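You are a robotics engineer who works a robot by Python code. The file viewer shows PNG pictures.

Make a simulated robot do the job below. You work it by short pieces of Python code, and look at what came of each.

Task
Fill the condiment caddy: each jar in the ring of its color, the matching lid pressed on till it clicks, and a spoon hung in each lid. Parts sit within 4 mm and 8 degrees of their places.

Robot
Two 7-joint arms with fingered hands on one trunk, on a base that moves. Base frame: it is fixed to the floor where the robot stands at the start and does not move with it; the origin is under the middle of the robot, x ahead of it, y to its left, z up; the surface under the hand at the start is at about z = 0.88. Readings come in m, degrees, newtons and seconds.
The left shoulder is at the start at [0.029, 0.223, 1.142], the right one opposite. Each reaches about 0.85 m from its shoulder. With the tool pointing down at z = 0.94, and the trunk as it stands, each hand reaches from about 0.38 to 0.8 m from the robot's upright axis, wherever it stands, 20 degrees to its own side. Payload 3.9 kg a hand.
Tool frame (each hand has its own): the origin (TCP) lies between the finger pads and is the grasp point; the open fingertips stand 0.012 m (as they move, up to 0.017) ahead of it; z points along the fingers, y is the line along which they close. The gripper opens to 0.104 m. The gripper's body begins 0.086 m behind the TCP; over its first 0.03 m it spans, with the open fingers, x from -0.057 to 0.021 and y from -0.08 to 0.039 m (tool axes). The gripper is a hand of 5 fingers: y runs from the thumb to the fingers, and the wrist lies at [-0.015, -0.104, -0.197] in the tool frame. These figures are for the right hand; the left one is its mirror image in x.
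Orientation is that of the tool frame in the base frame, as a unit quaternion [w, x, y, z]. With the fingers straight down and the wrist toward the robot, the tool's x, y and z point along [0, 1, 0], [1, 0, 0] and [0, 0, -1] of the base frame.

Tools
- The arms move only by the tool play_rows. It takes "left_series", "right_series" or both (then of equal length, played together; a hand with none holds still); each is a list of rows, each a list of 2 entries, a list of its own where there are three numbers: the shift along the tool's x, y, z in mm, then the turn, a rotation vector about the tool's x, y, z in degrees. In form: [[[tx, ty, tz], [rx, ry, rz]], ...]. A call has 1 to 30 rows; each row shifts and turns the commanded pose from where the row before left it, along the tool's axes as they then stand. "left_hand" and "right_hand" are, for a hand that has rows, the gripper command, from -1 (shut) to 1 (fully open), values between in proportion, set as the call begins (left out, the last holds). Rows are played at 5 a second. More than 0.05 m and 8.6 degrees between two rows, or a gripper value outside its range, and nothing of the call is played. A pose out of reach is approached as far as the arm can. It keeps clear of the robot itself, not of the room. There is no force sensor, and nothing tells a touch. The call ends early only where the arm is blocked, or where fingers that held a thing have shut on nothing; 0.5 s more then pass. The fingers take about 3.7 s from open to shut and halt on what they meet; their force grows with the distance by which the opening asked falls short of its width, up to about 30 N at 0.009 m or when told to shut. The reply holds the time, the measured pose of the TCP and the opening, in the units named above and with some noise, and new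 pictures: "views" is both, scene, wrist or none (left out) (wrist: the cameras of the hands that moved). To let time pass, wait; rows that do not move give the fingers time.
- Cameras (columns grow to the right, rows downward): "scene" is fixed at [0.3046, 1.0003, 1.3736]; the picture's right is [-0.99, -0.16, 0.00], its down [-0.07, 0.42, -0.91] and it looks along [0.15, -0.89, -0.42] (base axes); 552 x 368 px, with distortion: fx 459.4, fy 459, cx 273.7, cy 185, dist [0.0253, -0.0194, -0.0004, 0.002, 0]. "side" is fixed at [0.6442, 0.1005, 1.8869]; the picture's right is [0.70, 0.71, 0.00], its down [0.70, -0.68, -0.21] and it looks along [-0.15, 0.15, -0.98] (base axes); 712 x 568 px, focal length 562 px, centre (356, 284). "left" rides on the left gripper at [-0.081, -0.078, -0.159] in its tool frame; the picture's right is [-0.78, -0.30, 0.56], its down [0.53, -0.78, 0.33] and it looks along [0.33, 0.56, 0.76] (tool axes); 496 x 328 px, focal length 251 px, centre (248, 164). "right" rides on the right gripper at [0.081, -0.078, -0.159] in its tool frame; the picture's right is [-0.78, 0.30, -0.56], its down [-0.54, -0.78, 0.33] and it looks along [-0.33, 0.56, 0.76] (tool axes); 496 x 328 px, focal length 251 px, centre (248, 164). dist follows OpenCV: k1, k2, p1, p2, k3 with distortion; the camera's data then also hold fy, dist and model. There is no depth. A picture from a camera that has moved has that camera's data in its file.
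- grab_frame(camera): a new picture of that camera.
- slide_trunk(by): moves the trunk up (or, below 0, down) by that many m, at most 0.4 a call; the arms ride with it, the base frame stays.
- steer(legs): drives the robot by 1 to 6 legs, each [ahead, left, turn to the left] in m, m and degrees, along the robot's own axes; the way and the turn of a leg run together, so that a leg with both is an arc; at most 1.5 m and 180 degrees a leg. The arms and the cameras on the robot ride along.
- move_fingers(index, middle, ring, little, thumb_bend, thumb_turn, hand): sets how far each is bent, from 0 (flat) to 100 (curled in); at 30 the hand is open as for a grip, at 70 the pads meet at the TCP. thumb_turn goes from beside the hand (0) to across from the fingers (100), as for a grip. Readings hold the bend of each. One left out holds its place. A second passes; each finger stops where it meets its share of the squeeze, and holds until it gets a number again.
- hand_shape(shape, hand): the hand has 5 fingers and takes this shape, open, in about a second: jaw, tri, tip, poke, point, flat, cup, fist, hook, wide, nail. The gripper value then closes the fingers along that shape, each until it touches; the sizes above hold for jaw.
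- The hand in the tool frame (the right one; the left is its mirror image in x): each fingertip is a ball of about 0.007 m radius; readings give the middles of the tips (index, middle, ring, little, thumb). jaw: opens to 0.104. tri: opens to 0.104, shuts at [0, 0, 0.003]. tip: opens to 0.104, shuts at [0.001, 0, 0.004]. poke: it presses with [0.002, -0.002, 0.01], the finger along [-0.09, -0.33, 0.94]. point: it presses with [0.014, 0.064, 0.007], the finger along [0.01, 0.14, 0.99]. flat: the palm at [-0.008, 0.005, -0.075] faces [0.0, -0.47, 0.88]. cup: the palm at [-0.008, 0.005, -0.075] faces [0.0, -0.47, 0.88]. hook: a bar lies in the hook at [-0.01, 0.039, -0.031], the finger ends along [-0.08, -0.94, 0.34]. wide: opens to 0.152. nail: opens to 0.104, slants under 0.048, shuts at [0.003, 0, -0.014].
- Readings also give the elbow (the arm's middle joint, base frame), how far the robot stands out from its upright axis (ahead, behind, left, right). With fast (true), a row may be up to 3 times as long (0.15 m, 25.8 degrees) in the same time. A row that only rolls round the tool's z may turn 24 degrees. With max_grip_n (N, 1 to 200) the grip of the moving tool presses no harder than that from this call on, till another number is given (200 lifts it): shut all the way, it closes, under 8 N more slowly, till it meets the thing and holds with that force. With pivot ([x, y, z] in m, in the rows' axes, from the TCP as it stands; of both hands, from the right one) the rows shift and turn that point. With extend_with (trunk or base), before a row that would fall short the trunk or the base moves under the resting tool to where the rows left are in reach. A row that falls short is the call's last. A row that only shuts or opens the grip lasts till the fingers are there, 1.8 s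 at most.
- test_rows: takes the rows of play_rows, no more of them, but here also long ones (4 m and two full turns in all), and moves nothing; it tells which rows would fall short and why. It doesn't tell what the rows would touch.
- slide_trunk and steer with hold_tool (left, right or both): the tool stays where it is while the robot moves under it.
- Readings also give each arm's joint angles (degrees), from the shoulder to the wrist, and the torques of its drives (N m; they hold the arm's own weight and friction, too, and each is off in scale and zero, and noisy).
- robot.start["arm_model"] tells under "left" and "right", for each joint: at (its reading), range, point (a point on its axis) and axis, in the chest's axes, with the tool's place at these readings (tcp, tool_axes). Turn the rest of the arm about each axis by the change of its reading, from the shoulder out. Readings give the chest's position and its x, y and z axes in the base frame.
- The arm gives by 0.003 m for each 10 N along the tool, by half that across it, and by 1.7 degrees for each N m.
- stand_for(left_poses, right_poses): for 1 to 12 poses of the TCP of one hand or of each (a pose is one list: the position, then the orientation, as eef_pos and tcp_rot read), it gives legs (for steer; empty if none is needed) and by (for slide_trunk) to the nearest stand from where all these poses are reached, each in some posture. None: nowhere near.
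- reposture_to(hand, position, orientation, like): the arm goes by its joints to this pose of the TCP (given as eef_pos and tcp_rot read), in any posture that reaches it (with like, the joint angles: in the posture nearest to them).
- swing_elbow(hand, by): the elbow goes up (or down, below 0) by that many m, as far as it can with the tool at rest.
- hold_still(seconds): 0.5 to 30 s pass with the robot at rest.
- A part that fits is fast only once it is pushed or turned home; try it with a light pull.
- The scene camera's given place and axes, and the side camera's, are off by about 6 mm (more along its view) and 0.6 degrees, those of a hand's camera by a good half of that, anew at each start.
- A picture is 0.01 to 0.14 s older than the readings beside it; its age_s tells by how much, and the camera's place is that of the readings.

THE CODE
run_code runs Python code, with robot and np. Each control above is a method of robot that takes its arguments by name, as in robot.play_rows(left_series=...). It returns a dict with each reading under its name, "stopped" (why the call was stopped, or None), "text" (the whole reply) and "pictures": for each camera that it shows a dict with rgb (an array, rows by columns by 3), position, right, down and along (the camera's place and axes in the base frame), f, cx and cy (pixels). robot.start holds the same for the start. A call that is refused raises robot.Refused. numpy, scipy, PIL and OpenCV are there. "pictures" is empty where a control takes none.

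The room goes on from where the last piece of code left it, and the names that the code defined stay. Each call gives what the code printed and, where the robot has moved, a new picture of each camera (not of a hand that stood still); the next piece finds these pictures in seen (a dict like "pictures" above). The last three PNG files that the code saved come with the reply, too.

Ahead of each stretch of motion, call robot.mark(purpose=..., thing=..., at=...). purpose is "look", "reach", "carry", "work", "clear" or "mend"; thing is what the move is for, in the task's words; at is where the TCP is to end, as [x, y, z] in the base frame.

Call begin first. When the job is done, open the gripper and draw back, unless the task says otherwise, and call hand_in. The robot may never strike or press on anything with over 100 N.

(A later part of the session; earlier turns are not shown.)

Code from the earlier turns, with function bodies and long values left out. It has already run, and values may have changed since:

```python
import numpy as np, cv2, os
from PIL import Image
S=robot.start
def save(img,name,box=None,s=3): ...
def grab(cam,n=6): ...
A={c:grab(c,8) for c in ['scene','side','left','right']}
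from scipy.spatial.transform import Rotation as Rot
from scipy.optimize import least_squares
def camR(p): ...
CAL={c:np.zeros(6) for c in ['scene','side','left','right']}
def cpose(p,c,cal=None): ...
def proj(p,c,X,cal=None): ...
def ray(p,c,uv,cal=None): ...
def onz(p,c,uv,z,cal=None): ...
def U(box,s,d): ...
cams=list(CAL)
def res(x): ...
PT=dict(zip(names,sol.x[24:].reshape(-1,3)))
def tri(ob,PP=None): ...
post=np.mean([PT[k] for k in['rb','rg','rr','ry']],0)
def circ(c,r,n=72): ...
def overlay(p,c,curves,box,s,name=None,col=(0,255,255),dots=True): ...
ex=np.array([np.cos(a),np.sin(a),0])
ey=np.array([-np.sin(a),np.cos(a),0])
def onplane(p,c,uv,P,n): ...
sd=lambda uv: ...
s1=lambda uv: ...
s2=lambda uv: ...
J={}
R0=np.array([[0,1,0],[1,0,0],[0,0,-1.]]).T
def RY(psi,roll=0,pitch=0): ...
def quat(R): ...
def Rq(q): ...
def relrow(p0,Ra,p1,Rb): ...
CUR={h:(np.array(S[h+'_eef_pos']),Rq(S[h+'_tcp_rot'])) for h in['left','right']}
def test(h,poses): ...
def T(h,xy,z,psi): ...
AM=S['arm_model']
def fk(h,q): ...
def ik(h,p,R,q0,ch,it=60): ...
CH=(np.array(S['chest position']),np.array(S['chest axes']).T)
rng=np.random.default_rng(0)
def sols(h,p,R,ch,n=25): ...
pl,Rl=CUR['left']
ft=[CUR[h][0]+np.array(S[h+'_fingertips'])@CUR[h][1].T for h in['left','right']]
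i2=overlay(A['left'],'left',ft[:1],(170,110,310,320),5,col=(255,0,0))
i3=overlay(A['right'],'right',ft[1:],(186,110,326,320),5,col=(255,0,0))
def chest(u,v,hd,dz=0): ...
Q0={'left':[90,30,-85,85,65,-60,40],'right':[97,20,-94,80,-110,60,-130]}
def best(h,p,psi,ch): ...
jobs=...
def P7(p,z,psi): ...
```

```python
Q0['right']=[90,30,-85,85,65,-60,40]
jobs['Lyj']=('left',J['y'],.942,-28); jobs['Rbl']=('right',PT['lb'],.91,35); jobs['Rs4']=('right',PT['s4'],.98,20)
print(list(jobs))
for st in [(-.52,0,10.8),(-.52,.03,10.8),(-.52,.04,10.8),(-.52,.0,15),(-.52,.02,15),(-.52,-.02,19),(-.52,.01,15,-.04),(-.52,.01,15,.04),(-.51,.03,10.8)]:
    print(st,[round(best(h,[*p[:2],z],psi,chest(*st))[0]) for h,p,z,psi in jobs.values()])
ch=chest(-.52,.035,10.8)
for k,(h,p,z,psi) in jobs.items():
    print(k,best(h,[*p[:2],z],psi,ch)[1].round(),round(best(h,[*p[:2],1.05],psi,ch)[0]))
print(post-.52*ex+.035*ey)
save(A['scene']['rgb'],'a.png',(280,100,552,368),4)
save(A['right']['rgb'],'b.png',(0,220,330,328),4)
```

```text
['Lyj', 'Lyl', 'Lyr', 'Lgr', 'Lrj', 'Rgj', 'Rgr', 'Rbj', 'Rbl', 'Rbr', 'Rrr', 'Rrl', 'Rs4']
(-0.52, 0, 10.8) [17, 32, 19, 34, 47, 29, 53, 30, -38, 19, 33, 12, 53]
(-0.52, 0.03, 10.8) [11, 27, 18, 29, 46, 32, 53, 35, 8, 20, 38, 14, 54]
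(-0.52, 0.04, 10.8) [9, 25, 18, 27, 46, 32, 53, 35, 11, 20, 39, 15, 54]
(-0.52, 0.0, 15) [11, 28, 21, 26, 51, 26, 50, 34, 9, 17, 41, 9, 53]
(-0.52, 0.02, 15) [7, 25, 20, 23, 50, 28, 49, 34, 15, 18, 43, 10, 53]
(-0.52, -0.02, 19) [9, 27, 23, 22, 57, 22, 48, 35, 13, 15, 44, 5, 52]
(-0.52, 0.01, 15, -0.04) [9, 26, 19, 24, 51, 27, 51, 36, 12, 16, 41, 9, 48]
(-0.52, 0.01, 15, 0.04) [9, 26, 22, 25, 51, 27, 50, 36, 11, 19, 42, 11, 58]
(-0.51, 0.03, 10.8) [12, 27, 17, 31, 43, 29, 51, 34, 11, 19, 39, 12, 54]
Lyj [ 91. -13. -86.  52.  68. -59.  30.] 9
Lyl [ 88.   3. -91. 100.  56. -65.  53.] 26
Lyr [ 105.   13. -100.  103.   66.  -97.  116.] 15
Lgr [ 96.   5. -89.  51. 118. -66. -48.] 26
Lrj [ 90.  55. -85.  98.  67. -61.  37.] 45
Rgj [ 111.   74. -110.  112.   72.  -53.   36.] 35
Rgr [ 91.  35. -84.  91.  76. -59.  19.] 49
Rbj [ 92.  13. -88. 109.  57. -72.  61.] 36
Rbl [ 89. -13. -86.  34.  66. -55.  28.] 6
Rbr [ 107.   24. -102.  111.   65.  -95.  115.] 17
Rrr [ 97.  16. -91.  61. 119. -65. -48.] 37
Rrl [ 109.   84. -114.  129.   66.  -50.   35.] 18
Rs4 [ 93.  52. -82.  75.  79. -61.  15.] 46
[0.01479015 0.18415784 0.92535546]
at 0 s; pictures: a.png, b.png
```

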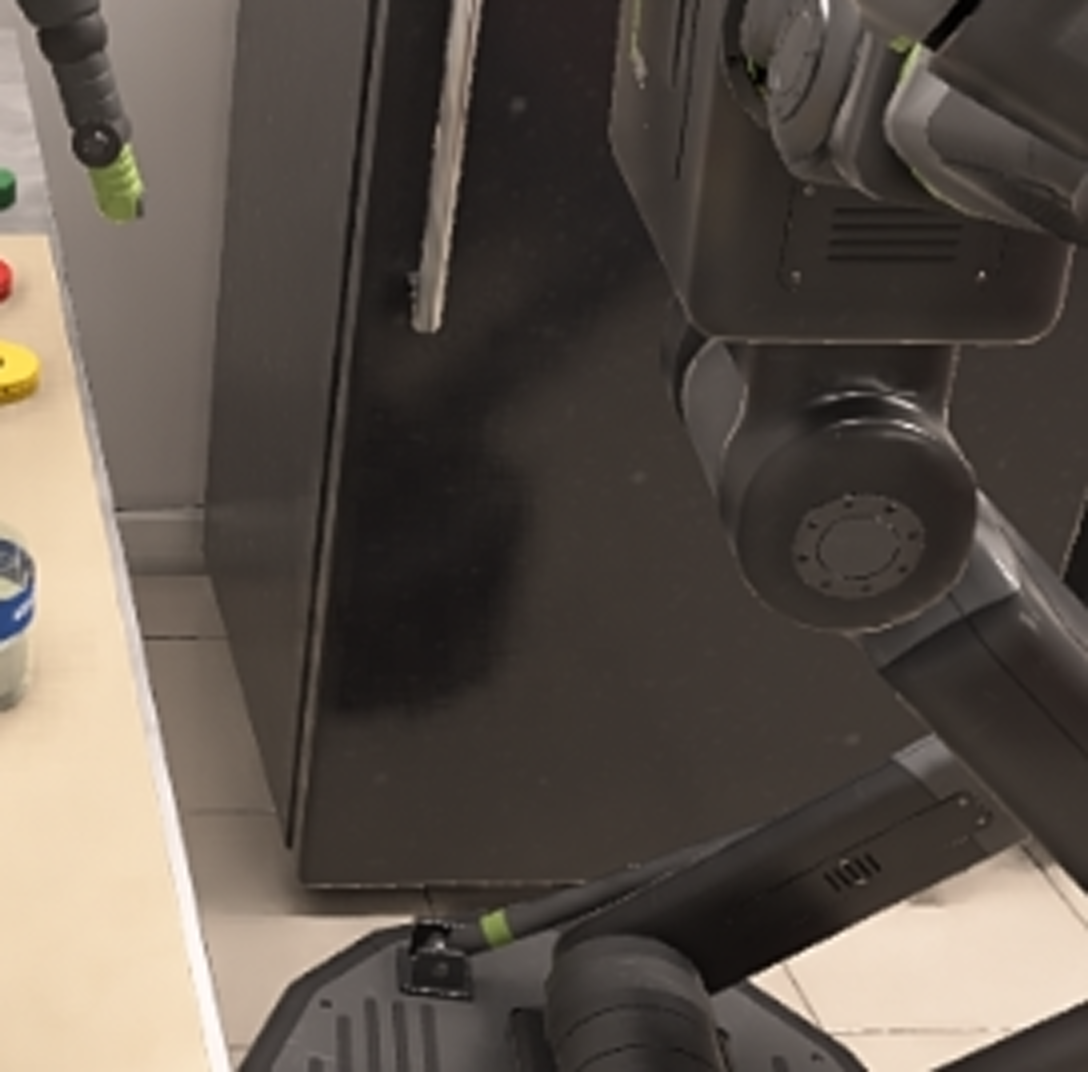

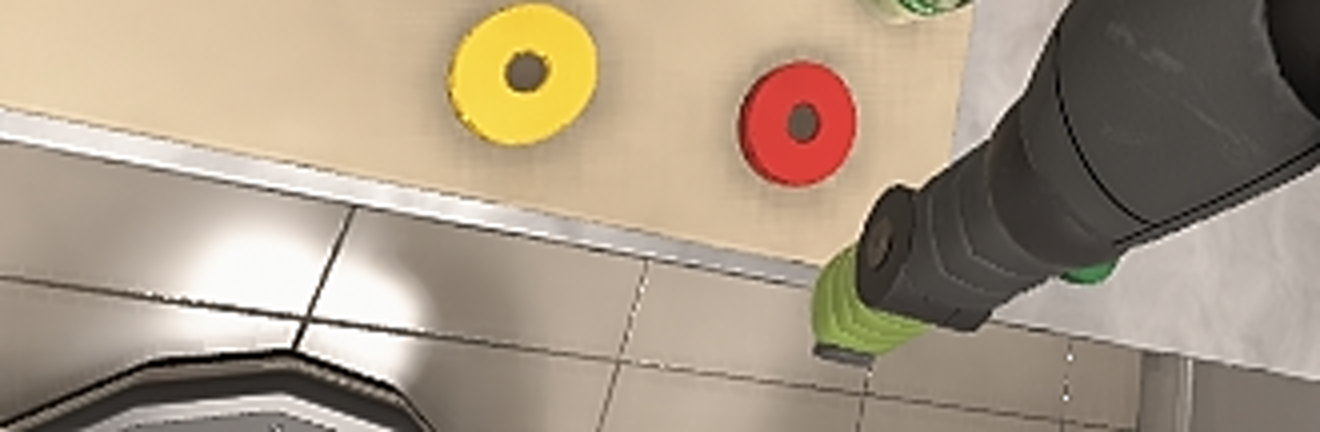

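```python
def chk(u,v,hd):
    b=post+u*ex+v*ey; Rz=Rot.from_euler('z',-hd,degrees=True).as_matrix(); out={}
    for k,(h,p,z,psi) in jobs.items():
        q=Rz@(p-b)+[.0016,.0032,0]
        r=robot.stand_for(**{h+'_poses':[P7(q,z,psi-hd),P7(q,z+.09,psi-hd)]})
        if r.get('legs') or r.get('by'): out[k]=(r.get('legs'),r.get('by'))
    print((u,v,hd),b[:2].round(3),out)
chk(-.51,.03,10.8);chk(-.51,.02,13);chk(-.51,.045,10.8);chk(-.5,.03,10.8)
```

```text
(-0.51, 0.03, 10.8) [0.026 0.181] {'Lyj': ([[0.075, -0.075, 0.0]], 0.0), 'Lyr': ([], 0.1), 'Lgr': ([[0.075, -0.075, 0.0]], 0.1), 'Rbl': ([[0.15, 0.0, 0.0]], 0.0), 'Rrr': ([[0.075, 0.0, 0.0]], 0.0), 'Rs4': ([[0.075, 0.0, 0.0]], 0.0)}
(-0.51, 0.02, 13) [0.027 0.171] {'Lyj': ([[0.075, -0.075, 0.0]], 0.0), 'Lyr': ([], 0.1), 'Lgr': ([[0.075, -0.15, 0.0]], 0.0), 'Rbl': ([[0.075, 0.075, 0.0]], 0.0), 'Rrr': ([[0.075, 0.0, 0.0]], 0.0), 'Rs4': ([[0.075, 0.0, 0.0]], 0.0)}
(-0.51, 0.045, 10.8) [0.023 0.196] {'Lyj': ([[0.075, -0.075, 0.0]], 0.0), 'Lyr': ([], 0.1), 'Lgr': ([[0.075, -0.15, 0.0]], 0.0), 'Rbl': ([[0.075, 0.075, 0.0]], 0.0), 'Rrr': ([[0.075, 0.0, 0.0]], 0.0), 'Rs4': ([[0.075, 0.0, 0.0]], 0.0)}
(-0.5, 0.03, 10.8) [0.035 0.183] {'Lyj': ([[0.075, -0.075, 0.0]], 0.0), 'Lyr': ([], 0.1), 'Lgr': ([[0.075, -0.075, 0.0]], 0.1), 'Rbl': ([[0.075, 0.075, 0.0]], 0.0), 'Rrr': ([[0.075, 0.0, 0.0]], 0.0), 'Rs4': ([[0.0, -0.075, 0.0]], 0.0)}
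at 0 s; pictures: scene, side
```

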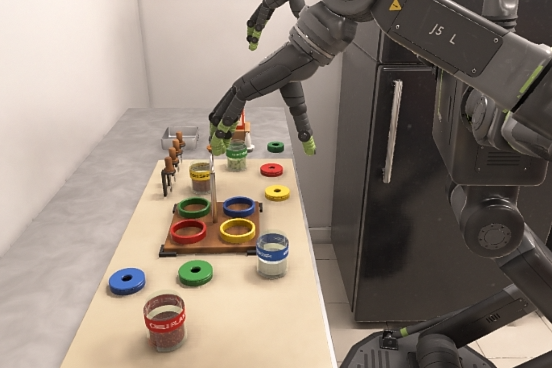

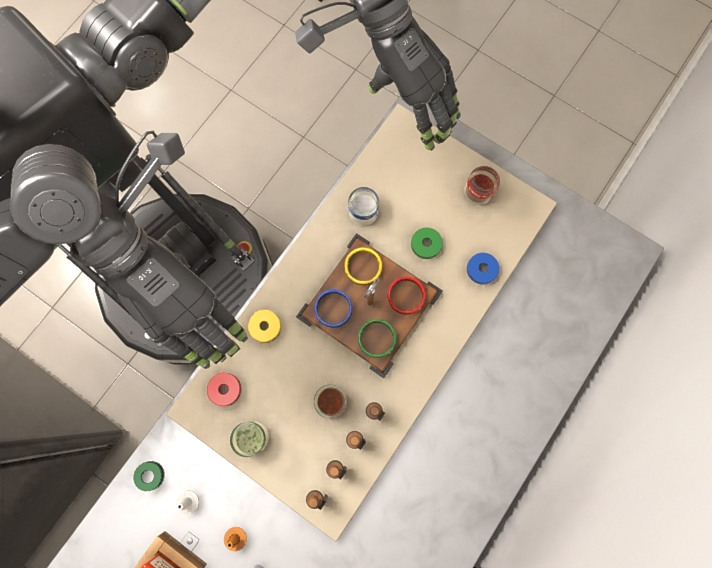

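```python
def chk2(u,v,hd,keys):
    b=post+u*ex+v*ey; Rz=Rot.from_euler('z',-hd,degrees=True).as_matrix()
    for k in keys:
        h,p,z,psi=jobs[k]; q=Rz@(p-b)+[.0016,.0032,0]
        print(k,test(h,[([q[0],q[1],z],RY(psi-hd))]).split('\n')[0][:260])
chk2(-.51,.035,10.8,['Lyj','Lyl','Lyr','Lgr','Rbl','Rbj','Rbr','Rrr','Rrl','Rs4'])
```

```text
Lyj left hand would fall short: row 1 (row 1: joint 1, 2 at its end (1 is at the shoulder); short by 0.278 m and 15.0 degrees; another posture of the arm reaches the last pose; with extend_with the robot looks for a place from which the rows are in reach)
Lyl left hand would fall short: row 1 (row 1: joint 1, 2 at its end (1 is at the shoulder); short by 0.202 m and 16.0 degrees; another posture of the arm reaches the last pose; with extend_with the robot looks for a place from which the rows are in reach)
Lyr left hand would fall short: row 1 (row 1: the arm would meet the other arm; short by 0.119 m and 6.0 degrees; another posture of the arm reaches the last pose; with extend_with the robot looks for a place from which the rows are in reach)
Lgr left hand would fall short: row 1 (row 1: joint 1, 2 at its end (1 is at the shoulder); short by 0.144 m and 22.0 degrees; another posture of the arm reaches the last pose; with extend_with the robot looks for a place from which the rows are in reach)
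Rbl every row is in reach
Rbj every row is in reach
Rbr every row is in reach
Rrr right hand would fall short: row 1 (row 1: joint 7 at its end (1 is at the shoulder); short by 0.092 m and 29.0 degrees; another posture of the arm reaches the last pose; with extend_with the robot looks for a place from which the rows are in reach)
Rrl every row is in reach
Rs4 every row is in reach
at 0 s; pictures: scene, side
```

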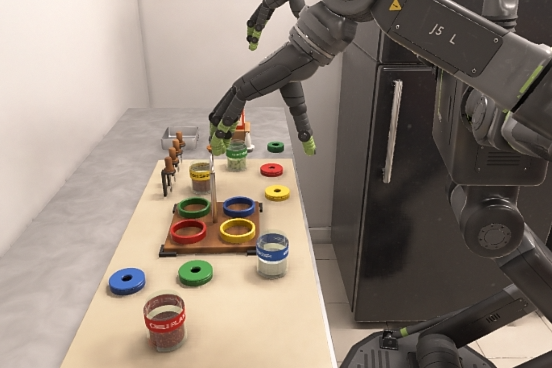

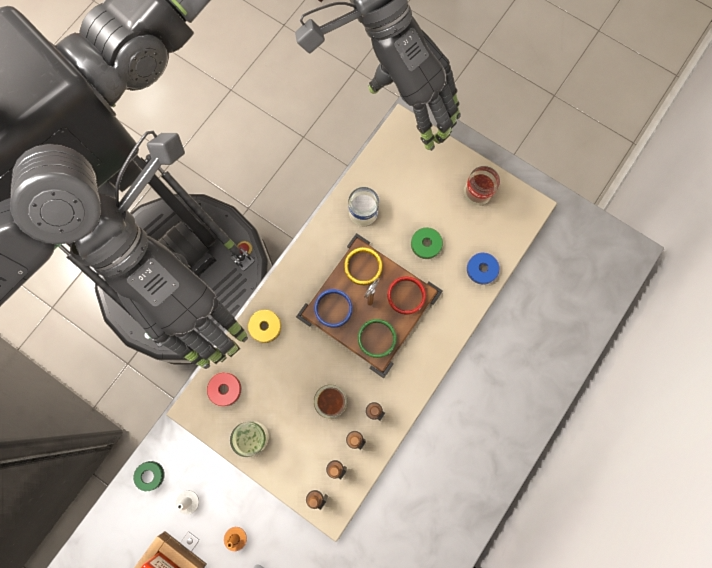

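```python
th=np.radians(10.8); V=np.array([[np.sin(th),-(1-np.cos(th))],[1-np.cos(th),np.sin(th)]])/th
al=np.linalg.solve(V,[.025-.0016,.186-.0032]); print(al)
robot.mark(purpose='reach',thing='condiment caddy',at=[0.44,0.32,1.22])
r=robot.steer(legs=[[float(al[0]),float(al[1]),10.8]]); print(r['text']); LAST=r
B={c:grab(c,4) for c in ['scene','side','left','right']}
for h in['left','right']:
    R=Rq(r[h+'_tcp_rot']); print(h,R.T@(B[h]['position']-r[h+'_eef_pos']), Rq(S[h+'_tcp_rot']).T@(A[h]['position']-S[h+'_eef_pos']))
```

```text
[0.04055917 0.18005303]
time: 2.1
left_eef_pos: [0.3392, 0.6837, 1.1511]
left_tcp_rot: [0.001, 0.64, 0.769, -0.002]
left_grip_width: 0.1036
left_shape: jaw
left_bend: [30.0, 30.0, 30.0, 30.0, 30.0, 97.0]
left_fingertips: [[-0.0059, 0.058, 0.0032], [0.0103, 0.0589, 0.0043], [0.0288, 0.0596, -0.0003], [0.0436, 0.0571, -0.0185], [0.0003, -0.0582, 0.0029]]
left_joint angles: [11.2, 102.4, 22.2, 106.4, 98.3, -79.5, 21.2]
left_joint torques: [8.06, 13.59, 6.19, -1.1, -0.09, 0.63, 0.06]
left_elbow: [-0.0377, 0.7166, 1.2224]
right_eef_pos: [0.4372, 0.3173, 1.2199]
right_tcp_rot: [0.002, 0.639, 0.769, -0.002]
right_grip_width: 0.1038
right_shape: jaw
right_bend: [30.0, 30.0, 30.0, 30.0, 30.0, 97.0]
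right_fingertips: [[0.0058, 0.0576, 0.0036], [-0.011, 0.0598, 0.0047], [-0.0276, 0.0591, 0.0002], [-0.043, 0.0577, -0.0187], [-0.0002, -0.0593, 0.0024]]
right_joint angles: [129.2, 7.6, -80.8, 86.7, -91.9, 98.9, -101.2]
right_joint torques: [15.04, 3.05, 6.41, -2.99, -0.61, -0.16, 0.02]
right_elbow: [0.3572, -0.0107, 1.3355]
trunk travel left (down, up): [-0.259, 0.132]
robot x, y, heading: [0.0232, 0.1783, 10.9]
stands out: [0.509, 0.389, 0.615, 0.304]
chest position: [0.0126, 0.1804, 1.1428]
chest axes: [[0.9813, 0.1813, -0.0651], [-0.1819, 0.9833, -0.0038], [0.0633, 0.0156, 0.9979]]
left [-0.08004307 -0.08196046 -0.15952683] [-0.08132588 -0.07877412 -0.15969671]
right [ 0.08044389 -0.07739737 -0.15771547] [ 0.08301395 -0.07734027 -0.15767367]
at 2 s; pictures: scene, right, left, side
```

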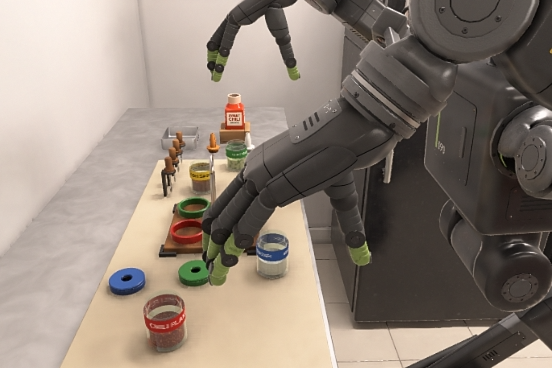

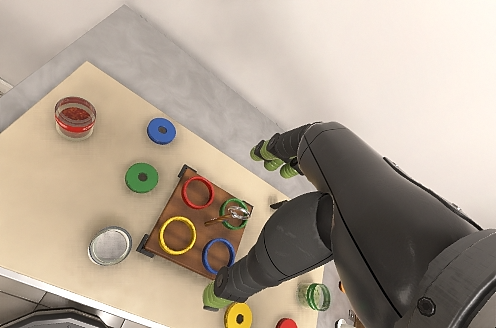

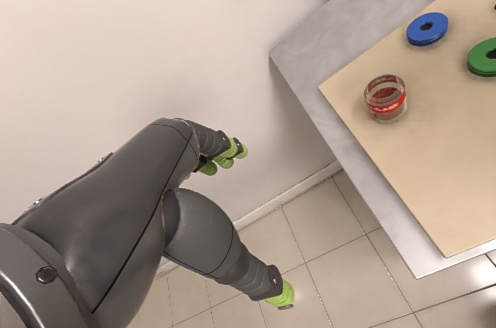

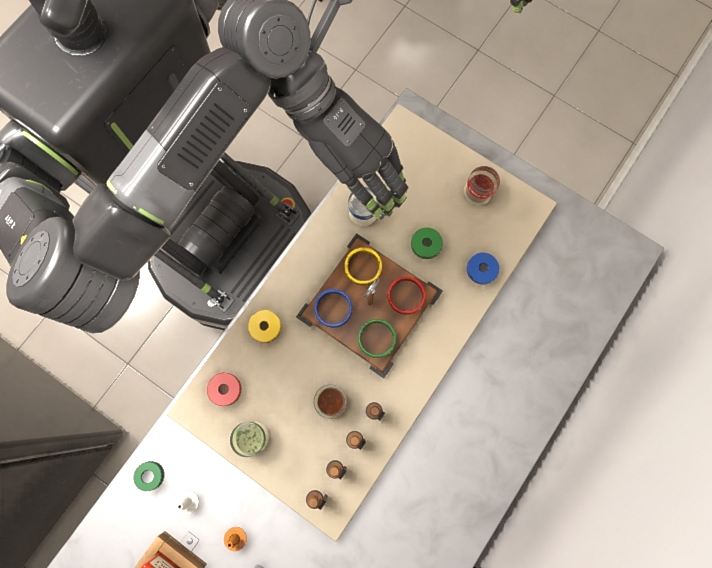

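```python
from scipy.ndimage import map_coordinates, gaussian_filter1d
HUE={'r':(0,16),'y':(48,12),'g':(122,28),'b':(218,22)}
def iscol(rgb,k,smin=.35):
    hsv=cv2.cvtColor(np.clip(rgb,0,255).astype(np.float32).reshape(-1,1,3)/255,cv2.COLOR_RGB2HSV).reshape(-1,3)
    return (abs((hsv[:,0]-HUE[k][0]+180)%360-180)<HUE[k][1])&(hsv[:,1]>(max(smin,.5) if k in'yr' else smin))
def edges(p,c,cen,rad,half,side,k,win=3,n=60,Rm=None,gmin=14):
    # half: +1 near,-1 far,0 all ; side:+1 colour lies inside the circle, -1 outside
    t=np.linspace(0,2*np.pi,n,endpoint=False); rd=np.c_[np.cos(t),np.sin(t),0*t]; tg=np.c_[-np.sin(t),np.cos(t),0*t]
    rw,tw=(rd,tg) if Rm is None else (rd@Rm.T,tg@Rm.T)
    X=cen+rad*rw; o,Rc=cpose(p,c)
    if ((X-o)@Rc[:,2]).min()<.05: return None
    uv=proj(p,c,X); tt=proj(p,c,X+1e-4*tw)-uv; nn=np.c_[tt[:,1],-tt[:,0]]; nn/=np.linalg.norm(nn,axis=1,keepdims=True)
    nn*=np.sign(((proj(p,c,X+1e-4*rw)-uv)*nn).sum(1))[:,None]*side
    H,W=p['rgb'].shape[:2]
    ok=(((o-X)*rw).sum(1)*half>=0)&(uv[:,0]>5)&(uv[:,0]<W-5)&(uv[:,1]>5)&(uv[:,1]<H-5)
    s=np.arange(-win-2.5,win+2.51,.125); out=[]
    if 'big' not in p: p['big']=cv2.resize(p['rgb'].astype(np.float32),None,fx=4,fy=4,interpolation=cv2.INTER_LANCZOS4)
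    for i in np.where(ok)[0]:
        q=(uv[i]+s[:,None]*nn[i])*4-.5
        pr=np.stack([map_coordinates(p['big'][:,:,j],[q[:,1],q[:,0]],order=1,mode='nearest') for j in range(3)],1)
        g=np.linalg.norm(gaussian_filter1d(pr,4,axis=0,order=1),axis=1)*8; ic=iscol(pr,k)
        cand=[j for j in range(20,len(s)-20) if g[j]>=g[j-1] and g[j]>g[j+1] and g[j]>gmin and ic[j-11] and not ic[j+13]]
        if cand:
            j=max(cand,key=lambda j:g[j]); out.append((*rd[i],*(uv[i]+s[j]*nn[i]),*nn[i]))
    return np.array(out) if len(out)>=4 else None
G=dict(lR=.0285,lr=.009,lzt=.9098,lzb=.8975,rR=.0335,rr=.028,rzt=.925,rzb=.910,bR=.027,bzt=.9505,bzb=.9335)
XY={**{'L'+k:PT['l'+k][:2].copy() for k in'rgby'},**{'R'+k:PT['r'+k][:2].copy() for k in'rgby'},**{'J'+k:J[k][:2].copy() for k in'rgby'}}
CIR={'L':[('lR','lzt',-1,1),('lR','lzb',1,1),('lr','lzt',1,-1)],'R':[('rR','rzt',-1,1),('rR','rzb',1,1),('rr','rzt',1,-1),('rr','rzb',-1,-1)],'J':[('bR','bzt',1,-1),('bR','bzb',1,1)]}
ALL=list(XY)
VIEWS=[(A['scene'],'scene',ALL),(A['side'],'side',[k for k in ALL if k[0]!='J']),(A['left'],'left',['Lb','Lg','Rr','Ry','Rg','Rb','Jr','Jy']),(A['right'],'right',['Lb','Ly','Lr','Rr','Ry','Rg','Rb','Jy','Jg']),(B['left'],'left',['Lb','Lg','Jr']),(B['right'],'right',['Lb','Lg','Rr','Ry','Jr']),(B['scene'],'scene',['Jg'])]
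def ba(win=2.5,verbose=True):
    E=[]
    for vi,(p,c,ks) in enumerate(VIEWS):
        for k in ks:
            for rn,zn,half,side in CIR[k[0]]:
                e=edges(p,c,np.r_[XY[k],G[zn]],G[rn],half,side,k[1],win,n=30 if rn=='lr' else 60)
                if e is not None: E.append((vi,k,rn,zn,e))
    gk=list(G); g0=np.array([G[k] for k in gk]); xy0=np.array([XY[k] for k in ALL])
    pv=[]
    for vi in range(len(VIEWS)):
        ee=[x for x in E if x[0]==vi]
        if ee: pv.append((vi,np.vstack([x[4] for x in ee]),*[np.concatenate([[f(x)]*len(x[4]) for x in ee]) for f in(lambda x:ALL.index(x[1]),lambda x:gk.index(x[2]),lambda x:gk.index(x[3]))]))
    n1=28+len(gk); n2=n1+2*len(ALL)
    def rs(x,parts=False):
        cal={c:x[6*i:6*i+6] for i,c in enumerate(cams)}; g=x[28:n1]; xy=x[n1:n2].reshape(-1,2); dv=x[n2:].reshape(-1,6); r=[]
        for vi,e,ki,ri,zi in pv:
            p,c,_=VIEWS[vi]; X=np.c_[xy[ki],g[zi]]+e[:,:3]*g[ri][:,None]
            r.append((((proj(p,c,X,{c:cal[c]+dv[vi]})-e[:,3:5])*e[:,5:7]).sum(1)+x[24+cams.index(c)])/.6)
        if parts: return r
        for c in cams:
            sc=1 if c in('scene','side') else .55
            r+=[cal[c][:3]/(np.array([.004,.004,.007])*sc),cal[c][3:]/np.radians(.5*sc)]
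        r+=[x[24:28]/.2,(g-g0)/.005,((xy-xy0)/.005).ravel(),(dv/np.r_[[.0002]*3,[.0005]*3]).ravel()]
        return np.concatenate(r)
    x0=np.r_[np.concatenate([CAL[c] for c in cams]),np.zeros(4),g0,xy0.ravel(),np.zeros(6*len(VIEWS))]
    so=least_squares(rs,x0,loss='soft_l1',x_scale='jac'); x=so.x
    for i,c in enumerate(cams): CAL[c]=x[6*i:6*i+6]
    G.update(zip(gk,x[28:n1])); XY.update(zip(ALL,x[n1:n2].reshape(-1,2)))
    if verbose:
        sdv=np.sqrt(np.diag(np.linalg.inv(so.jac.T@so.jac)))
        for c in cams: print(c,(CAL[c][:3]*1000).round(1),np.degrees(CAL[c][3:]).round(2))
        print('bias',x[24:28].round(2),{k:round(float(v),4) for k,v in G.items()},'sd z',sdv[30].round(4),'sd xy',sdv[n1+8:n1+10].round(4))
        print({k:v.round(4).tolist() for k,v in XY.items()})
        print([(VIEWS[q[0]][1],len(r),round(float(np.median(abs(r)))*.6*1.48,2)) for q,r in zip(pv,rs(x,True))])
        print('dv',(abs(x[n2:].reshape(-1,6))/np.r_[[.0002]*3,[.0005]*3]).max(1).round(1))
    return E
ba(3.5,False); E=ba(2)
```

```text
scene [ 3.6 -0.5  0.3] [-1.    0.39  0.06]
side [ 1.6 -4.5  6.2] [-0.1   0.07 -0.44]
left [ 1.7 -1.   1.6] [ 0.1  -0.09 -0.36]
right [ 1.5  0.9 -1.7] [ 0.31 -0.18 -0.16]
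bias [ 0.   -0.03  0.01 -0.02] {'lR': 0.0279, 'lr': 0.0086, 'lzt': 0.9087, 'lzb': 0.8967, 'rR': 0.0322, 'rr': 0.0284, 'rzt': 0.9265, 'rzb': 0.9127, 'bR': 0.0265, 'bzt': 0.9514, 'bzb': 0.9314} sd z 0.0016 sd xy [0.0013 0.0012]
{'Lr': [0.4674, -0.0362], 'Lg': [0.5267, 0.3988], 'Lb': [0.6299, 0.4377], 'Ly': [0.4348, 0.0864], 'Rr': [0.5702, 0.3005], 'Rg': [0.5877, 0.2111], 'Rb': [0.4978, 0.1935], 'Ry': [0.4803, 0.2832], 'Jr': [0.5222, 0.5411], 'Jg': [0.5603, -0.0549], 'Jb': [0.4021, 0.36], 'Jy': [0.6095, 0.0815]}
[('scene', 708, 0.29), ('side', 658, 0.42), ('left', 556, 0.28), ('right', 655, 0.34), ('left', 144, 0.27), ('right', 431, 0.25), ('scene', 50, 0.21)]
dv [0.1 0.  1.1 0.8 1.2 0.7 0.1]
at 2 s; pictures: none, as the robot has not moved
```

```python
robot.mark(purpose='reach',thing='blue jar',at=[*map(float,XY['Jb']),0.944])
r=robot.hand_shape(shape='tri',hand='right'); LAST=r
print({k:v for k,v in r.items() if k.startswith('right')})
p=grab('right',2); print(p['position'],B['right']['position'])
for h,PP,rr in[('left',A,S),('right',A,S),('left',B,r),('right',B,r)]:
    R=Rq(rr[h+'_tcp_rot']); print(h,(R.T@camR(PP[h])).T.round(4).tolist(),(R.T@(PP[h]['position']-rr[h+'_eef_pos'])).round(4))
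```

```text
{'right_eef_pos': [0.4384, 0.3152, 1.2186], 'right_tcp_rot': [0.001, 0.64, 0.768, -0.001], 'right_grip_width': 0.1022, 'right_shape': 'tri', 'right_bend': [31.0, 30.0, 93.0, 92.0, 30.0, 97.0], 'right_fingertips': [[0.0074, 0.0571, 0.0031], [-0.0089, 0.0594, 0.004], [-0.0251, -0.0069, -0.0528], [-0.0372, -0.0096, -0.0558], [-0.0002, -0.0593, 0.0024]], 'right_joint angles': [129.2, 7.7, -80.8, 86.8, -91.9, 98.9, -101.1], 'right_joint torques': [14.99, 2.14, 6.17, -3.4, -0.57, -0.24, -0.01], 'right_elbow': [0.3551, -0.0139, 1.3357]}
[0.3465 0.3814 1.3788] [0.3463 0.3831 1.3772]
left [[-0.7758, -0.2977, 0.5564], [0.5353, -0.7773, 0.3305], [0.334, 0.5542, 0.7624]] [-0.0813 -0.0788 -0.1597]
right [[-0.7738, 0.3001, -0.5578], [-0.5391, -0.7744, 0.3311], [-0.3326, 0.5569, 0.761]] [ 0.083  -0.0773 -0.1577]
left [[-0.7787, -0.2956, 0.5535], [0.5333, -0.7765, 0.3356], [0.3306, 0.5565, 0.7622]] [-0.0783 -0.0794 -0.1584]
right [[-0.7745, 0.2995, -0.5571], [-0.5372, -0.7764, 0.3295], [-0.3339, 0.5545, 0.7623]] [ 0.0829 -0.0784 -0.1588]
at 3 s; pictures: scene, side
```

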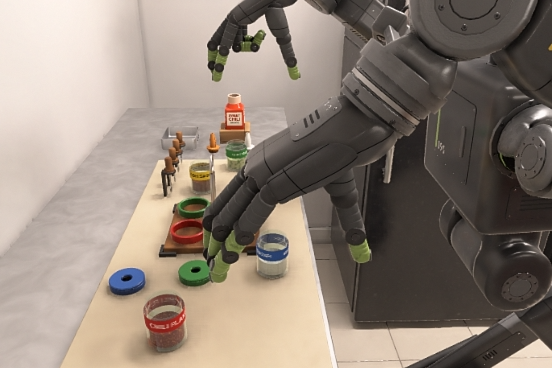

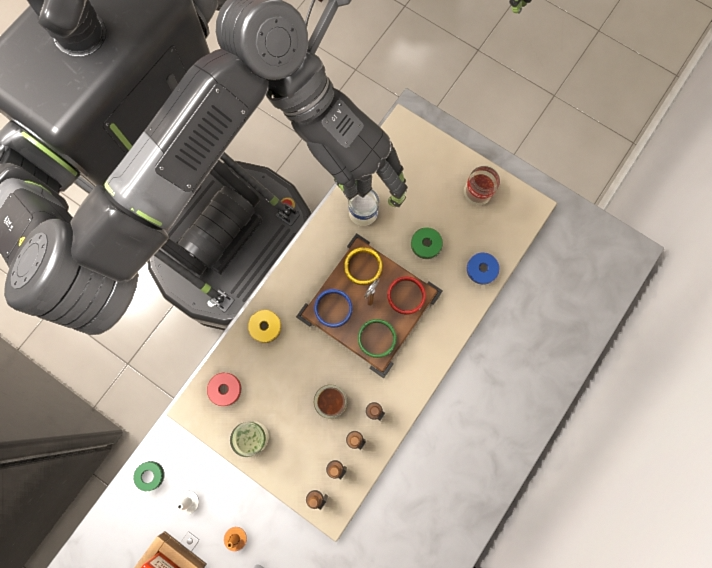

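```python
from scipy.spatial.transform import Slerp
def ortho(M): u,s,vt=np.linalg.svd(M); return u@vt
CT={'right':(np.array([.081,-.078,-.159]),ortho(np.array([[-.7757,.298,-.556],[-.536,-.776,.3315],[-.333,.5555,.762]]).T)),
    'left':(np.array([-.081,-.078,-.159]),ortho(np.array([[-.7757,-.298,.556],[.536,-.776,.3315],[.333,.5555,.762]]).T))}
def tcp_of(p,h):
    R=camR(p)@CT[h][1].T; return p['position']-R@CT[h][0],R
def avg(ps): return np.mean([p for p,R in ps],0),ortho(np.mean([R for p,R in ps],0))
def rd(r,h): return np.array(r[h+'_eef_pos']),Rq(r[h+'_tcp_rot'])
for h in['left','right']: CUR[h]=avg([rd(LAST,h),tcp_of(B[h],h),tcp_of(grab(h,1),h)])
def ang(R):
    return Rot.from_matrix(R@R0.T).as_euler('ZYX',degrees=True).round(2)
def path(h,wps,v=.045,w=8.,acc=.014,rc=.03,start=None):
    P=[start or CUR[h]]+[(np.array(p,float),R) for p,R in wps]
    L=[max(np.linalg.norm(b[0]-a[0]),np.degrees(Rot.from_matrix(a[1].T@b[1]).magnitude())/w*v,1e-5) for a,b in zip(P,P[1:])]
    s=np.r_[0,np.cumsum(L)]; N=600; g=np.linspace(0,s[-1],N)
    X=np.stack([np.interp(g,s,[p[0][i] for p in P]) for i in range(3)],1)
    Q=Slerp(s,Rot.from_matrix([p[1] for p in P]))(np.clip(g,0,s[-1])).as_matrix().reshape(N,9); Y=np.c_[X,Q]
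    if len(P)>2 and rc>0:
        m=int(min(rc,L[0],L[-1])/s[-1]*N)
        if m>0:
            Z=np.r_[2*Y[0]-Y[m:0:-1],Y,2*Y[-1]-Y[-2:-m-2:-1]]; Y=np.stack([np.convolve(Z[:,i],np.ones(2*m+1)/(2*m+1),'valid') for i in range(12)],1)
    gm=(g[1:]+g[:-1])/2; sp=np.minimum(v,np.sqrt(2*acc*np.minimum(gm,s[-1]-gm))); t=np.r_[0,np.cumsum(np.diff(g)/sp)]
    n=max(1,int(np.ceil(t[-1]))); ts=np.linspace(0,t[-1],n+1)[1:]
    Y=np.stack([np.interp(ts,t,Y[:,i]) for i in range(12)],1)
    return [(y[:3],ortho(y[3:].reshape(3,3))) for y in Y]
def torows(h,ps):
    p,R=CUR[h]; rows=[]
    for q,Q in ps: rows.append(relrow(p,R,q,Q)); p,R=q,Q
    return rows
LOG=[]
def show(r,h):
    print(h,'t',r['time'],'stop',r['stopped'],'pos',r[h+'_eef_pos'],ang(rd(r,h)[1]),'cmd',CUR[h][0].round(4),ang(CUR[h][1]),'w',r[h+'_grip_width'],'\n  tips',[r[h+'_fingertips'][i] for i in(0,1,4)],'bend',r[h+'_bend'],'\n  q',r[h+'_joint angles'],'tq',r[h+'_joint torques'],'el',r[h+'_elbow'])
def play(paths,grip={},K=.3,**kw):
    global LAST
    n=max(len(p) for p in paths.values()); a={}
    for h,ps in paths.items():
        a[h+'_series']=torows(h,ps+[ps[-1]]*(n-len(ps)))
        if h in grip: a[h+'_hand']=float(grip[h])
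    t=robot.test_rows(**{k:v for k,v in a.items() if 'series' in k})['text']
    if not t.startswith('every row'): print('NOT PLAYED',t); raise RuntimeError('short')
    r=robot.play_rows(**a,**kw); LAST=r
    for h,ps in paths.items():
        m=avg([rd(r,h),tcp_of(grab(h,1),h)]); p,R=ps[-1]; LOG.append((h,ps[-1],m,r))
        k=1 if r['stopped'] else K
        print('  dev',((m[0]-p)*1000).round(1),Rot.from_matrix(m[1]@R.T).as_rotvec(degrees=True).round(2))
        CUR[h]=(p+k*(m[0]-p),ortho(R+k*(m[1]-R))); show(r,h)
    return r
def gv(w): return w/.104*2-1
import inspect
DVS=np.r_[[.001]*3,[.002]*3]
def moved(p,c,dv):
    q=dict(p); R=camR(p); q['position']=p['position']+R@dv[:3]; R=R@Rot.from_rotvec(dv[3:]).as_matrix(); q['right'],q['down'],q['along']=R.T; return q
def locate(p,c,keys,wins=(4,2),pr=True):
    dv=np.zeros(6)
    for win in wins:
        q=moved(p,c,dv); Xs=[];es=[]
        for k in keys:
            for rn,zn,half,side in CIR[k[0]]:
                cen=np.r_[XY[k],G[zn]]; e=edges(q,c,cen,G[rn],half,side,k[1],win)
                if e is not None: Xs.append(cen+e[:,:3]*G[rn]); es.append(e)
        X=np.vstack(Xs); e=np.vstack(es)
        so=least_squares(lambda d:np.r_[((proj(moved(p,c,d),c,X)-e[:,3:5])*e[:,5:7]).sum(1)/.8,d/DVS],dv,loss='soft_l1',x_scale=DVS); dv=so.x
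    q=moved(p,c,dv)
    if pr: print('locate',len(e),'res',round(np.median(abs(so.fun[:-6]))*.8*1.48,2),(dv/DVS).round(1),'tcp',tcp_of(q,c)[0].round(4),ang(tcp_of(q,c)[1]))
    return q
jb=XY['Jb']
r=play({'right':path('right',[([*jb,1.06],RY(25)),([*jb,1.0],RY(25))])},{'right':gv(.082)})
```

```text
dev [-1.5 -1.4 -0.2] [ 0.1   0.15 -0.09]
right t 5.8 stop None pos [0.4005, 0.3582, 0.9997] [24.91  0.12  0.19] cmd [0.4016 0.3596 0.9999] [24.97  0.03  0.05] w 0.0826 
  tips [[0.0079, 0.0481, 0.0043], [-0.0093, 0.0477, 0.0043], [-0.0003, -0.0482, 0.0041]] bend [38.0, 38.0, 95.0, 96.0, 38.0, 98.0] 
  q [110.3, 5.3, -94.5, 107.7, -112.4, 81.4, -88.2] tq [16.06, 1.38, 7.6, -1.32, -0.56, -0.03, -0.01] el [0.4034, 0.0108, 1.2349]
at 6 s; pictures: scene, right, side
```

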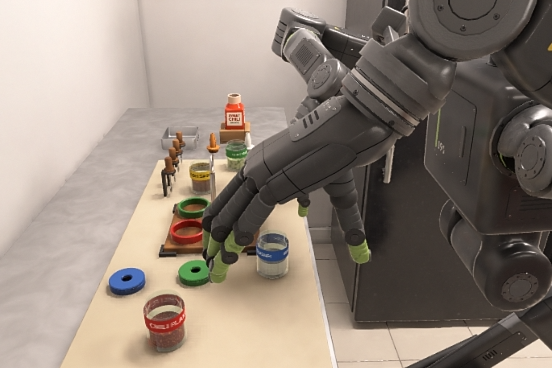

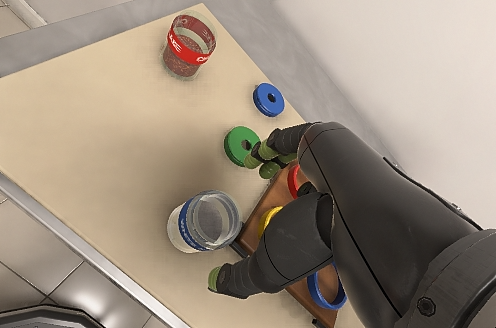

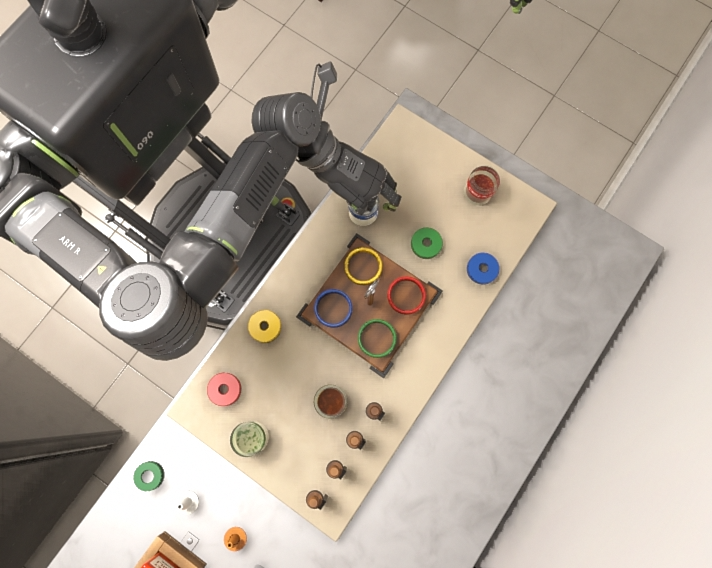

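```python
def withpose(p,h,pose):
    q=dict(p); q['position']=pose[0]+pose[1]@CT[h][0]; q['right'],q['down'],q['along']=(pose[1]@CT[h][1]).T; return q
def hv(h,n=3):
    p=grab(h,n); return withpose(p,h,avg([tcp_of(p,h),rd(LAST,h)]))
print(seen['right']['position'],grab('right',1)['position'])
for i,(rr,h) in zip([2,3,4,5],[(S,'left'),(S,'right'),(LAST,'left'),({'right_eef_pos':[0.4378,0.3162,1.2193],'right_tcp_rot':[0.0015,0.6395,0.7685,-0.0015]},'right')]):
    p,c,k=VIEWS[i]; VIEWS[i]=(withpose(p,h,avg([tcp_of(p,h),rd(rr,h)])),c,k)
DV={}
def ba(win=2.5,verbose=True):
    E=[]
    for vi,(p,c,ks) in enumerate(VIEWS):
        if 'big' not in p: p['big']=cv2.resize(p['rgb'].astype(np.float32),None,fx=4,fy=4,interpolation=cv2.INTER_LANCZOS4)
        q=moved(p,c,DV.setdefault(vi,np.zeros(6)))
        for k in ks:
            for rn,zn,half,side in CIR[k[0]]:
                e=edges(q,c,np.r_[XY[k],G[zn]],G[rn],half,side,k[1],win,n=24 if rn=='lr' else 48)
                if e is not None: E.append((vi,k,rn,zn,e))
    gk=list(G); g0=np.array([G[k] for k in gk]); xy0=np.array([XY[k] for k in ALL]); pv=[]
    for vi in range(len(VIEWS)):
        ee=[x for x in E if x[0]==vi]
        if ee: pv.append((vi,np.vstack([x[4] for x in ee]),*[np.concatenate([[f(x)]*len(x[4]) for x in ee]) for f in(lambda x:ALL.index(x[1]),lambda x:gk.index(x[2]),lambda x:gk.index(x[3]))]))
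    n1=28+len(gk); n2=n1+2*len(ALL); SG=np.array([DVS*(.8 if c in('left','right') else .01) for p,c,k in VIEWS])
    def rs(x,parts=False):
        cal={c:x[6*i:6*i+6] for i,c in enumerate(cams)}; g=x[28:n1]; xy=x[n1:n2].reshape(-1,2); dv=x[n2:].reshape(-1,6); r=[]
        for vi,e,ki,ri,zi in pv:
            p,c,_=VIEWS[vi]; X=np.c_[xy[ki],g[zi]]+e[:,:3]*g[ri][:,None]
            r.append((((proj(p,c,X,{c:cal[c]+dv[vi]})-e[:,3:5])*e[:,5:7]).sum(1)+x[24+cams.index(c)])/.7)
        if parts: return r
        r=[np.sign(a)*np.sqrt(np.log1p(a*a)) for a in r]
        for c in cams:
            sc=1 if c in('scene','side') else .55
            r+=[cal[c][:3]/(np.array([.004,.004,.007])*sc),cal[c][3:]/np.radians(.5*sc)]
        r+=[x[24:28]/.2,(g-g0)/.01,((xy-xy0)/.02).ravel(),(dv/SG).ravel()]
        return np.concatenate(r)
    x0=np.r_[np.concatenate([CAL[c] for c in cams]),np.zeros(4),g0,xy0.ravel(),np.concatenate([DV[i] for i in range(len(VIEWS))])]
    so=least_squares(rs,x0,x_scale='jac',max_nfev=15); x=so.x
    for i,c in enumerate(cams): CAL[c]=x[6*i:6*i+6]
    G.update(zip(gk,x[28:n1])); XY.update(zip(ALL,x[n1:n2].reshape(-1,2))); DV.update(enumerate(x[n2:].reshape(-1,6)))
    if verbose:
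        sdv=np.sqrt(np.diag(np.linalg.inv(so.jac.T@so.jac)))
        for i,c in enumerate(cams): print(c,(CAL[c][:3]*1000).round(1),np.degrees(CAL[c][3:]).round(2),(sdv[6*i:6*i+3]*1000).round(1))
        print('bias',x[24:28].round(2),{k:round(float(v),4) for k,v in G.items()},'sd z',sdv[30].round(4),'sd xy',sdv[n1+8:n1+10].round(4))
        print({k:v.round(4).tolist() for k,v in XY.items()})
        print([(VIEWS[q[0]][1],len(r),round(float(np.median(abs(r)))*.7*1.48,2)) for q,r in zip(pv,rs(x,True))])
        print('dv',(abs(x[n2:].reshape(-1,6))/SG).max(1).round(1))
    return E
def model(keys): return [circ(np.r_[XY[k],G[zn]],G[rn],40) for k in keys for rn,zn,_,_ in CIR[k[0]]]
def vw(i): p,c,k=VIEWS[i]; return moved(p,c,DV[i%len(VIEWS)])
VIEWS.append((hv('right'),'right',['Jb','Jr','Lb','Lg']))
ba(4,False);ba(2)
print(tcp_of(vw(-1),'right')[0])
overlay(vw(-1),'right',model(['Jb','Jr','Lb','Lg','Rb']),(130,0,360,328),4,'a.png');
```

```text
[0.2961 0.3994 1.1592] [0.2961 0.3994 1.1592]
scene [ 0.7  1.1 -1.4] [-0.99  0.62  0.18] [2.2 2.  2.7]
side [ 2.3 -1.8  3.4] [ 0.02 -0.01 -0.22] [2.9 3.3 2.7]
left [ 1.  -0.6  1.2] [ 0.1  -0.02 -0.24] [1.6 1.5 1.9]
right [ 1.7  0.2 -1.4] [ 0.08 -0.21 -0.08] [1.4 1.5 1.9]
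bias [-0.02 -0.01 -0.03 -0.04] {'lR': 0.0281, 'lr': 0.0084, 'lzt': 0.9068, 'lzb': 0.8942, 'rR': 0.0324, 'rr': 0.0285, 'rzt': 0.9248, 'rzb': 0.9107, 'bR': 0.0268, 'bzt': 0.9495, 'bzb': 0.9294} sd z 0.0021 sd xy [0.0019 0.0016]
{'Lr': [0.4658, -0.0382], 'Lg': [0.527, 0.3986], 'Lb': [0.6308, 0.4372], 'Ly': [0.4335, 0.0851], 'Rr': [0.5703, 0.2997], 'Rg': [0.5878, 0.2097], 'Rb': [0.4974, 0.1924], 'Ry': [0.4802, 0.2825], 'Jr': [0.5235, 0.541], 'Jg': [0.5591, -0.0575], 'Jb': [0.4019, 0.3601], 'Jy': [0.6093, 0.0793]}
[('scene', 559, 0.22), ('side', 532, 0.37), ('left', 440, 0.25), ('right', 519, 0.33), ('left', 105, 0.2), ('right', 345, 0.22), ('scene', 40, 0.2), ('right', 168, 0.2)]
dv [0.  0.  0.5 0.5 0.4 0.7 0.  0.5]
[0.40077297 0.35854503 1.00022479]
at 6 s; pictures: a.png
```

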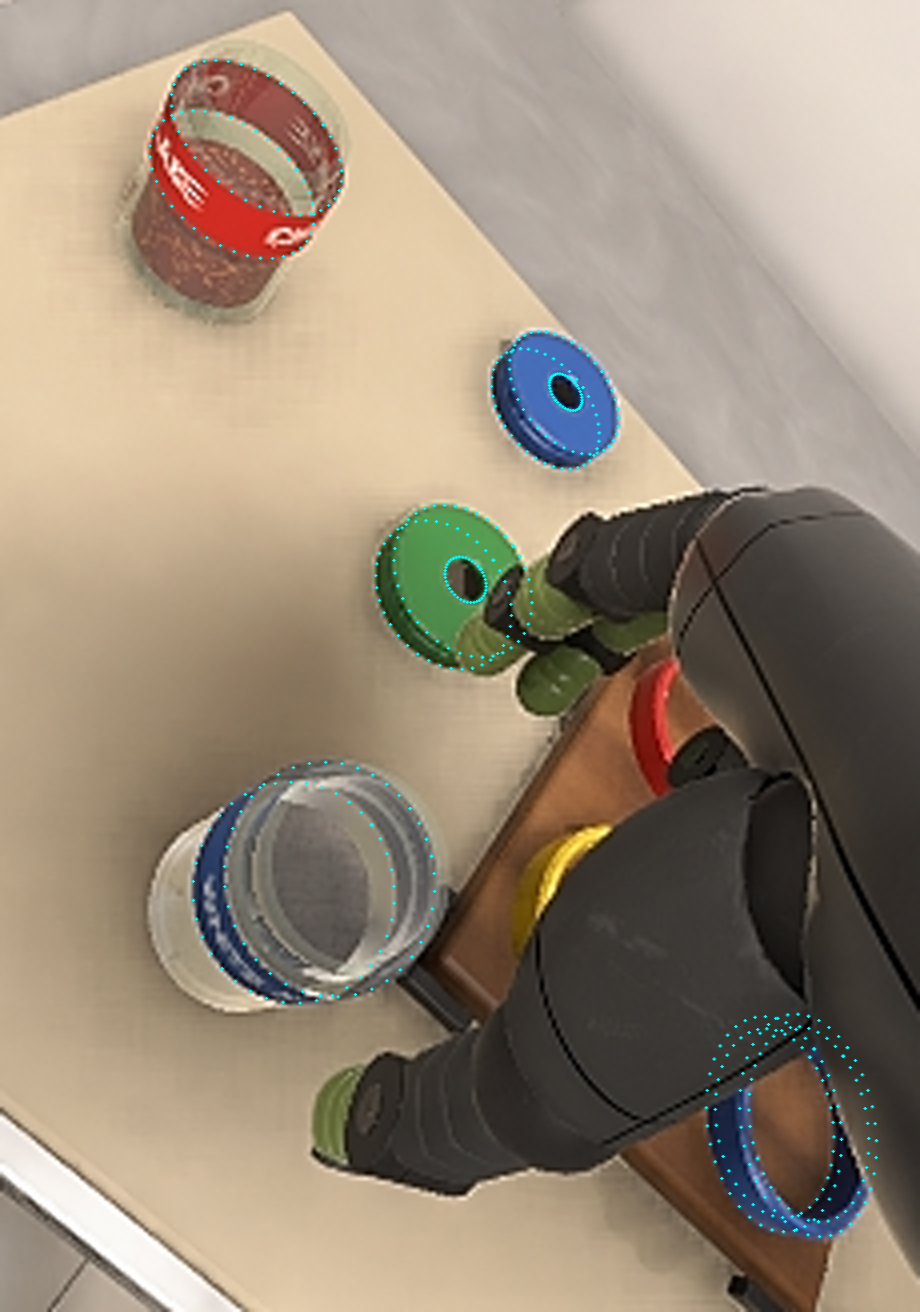

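```python
def grip(h,w,n=None):
    kw={} if n is None else {'max_grip_n':n}
    return play({h:[CUR[h]]},{h:gv(w)},**kw)
jb=XY['Jb']
play({'right':path('right',[([*jb,.945],RY(25))])},{'right':gv(.07)})
VIEWS.append((hv('right'),'right',['Jb','Jr','Lb','Lg']))
r=grip('right',0,15)
save(grab('right',2)['rgb'],'a.png',(130,60,360,328),4)
```

```text
dev [ 0.3 -1.2 -0.2] [ 0.08  0.13 -0.02]
right t 7.0 stop None pos [0.4024, 0.3575, 0.945] [24.91  0.12  0.19] cmd [0.402  0.3597 0.9449] [24.99  0.03  0.04] w 0.0707 
  tips [[0.0077, 0.0423, 0.0038], [-0.0085, 0.0426, 0.0034], [-0.0006, -0.0432, 0.0032]] bend [43.0, 43.0, 95.0, 96.0, 43.0, 99.0] 
  q [105.3, 4.3, -100.0, 108.3, -119.4, 78.7, -84.4] tq [15.71, 0.22, 7.48, -1.4, -0.63, -0.03, 0.0] el [0.4091, 0.0145, 1.2036]
  dev [ 0.3 -0.8 -0. ] [ 0.06  0.08 -0.01]
right t 8.9 stop None pos [0.4025, 0.3576, 0.9451] [24.91  0.12  0.19] cmd [0.4021 0.3595 0.9449] [24.99  0.04  0.06] w 0.0448 
  tips [[0.0093, 0.0292, 0.0036], [-0.0089, 0.0281, 0.0038], [0.0006, -0.0335, 0.0025]] bend [53.0, 54.0, 99.0, 100.0, 52.0, 100.0] 
  q [105.3, 4.3, -99.9, 108.3, -119.4, 78.7, -84.4] tq [16.1, 0.66, 7.85, -1.12, -0.57, -0.04, 0.0] el [0.4091, 0.0145, 1.2036]
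at 9 s; pictures: scene, right, side, a.png
```

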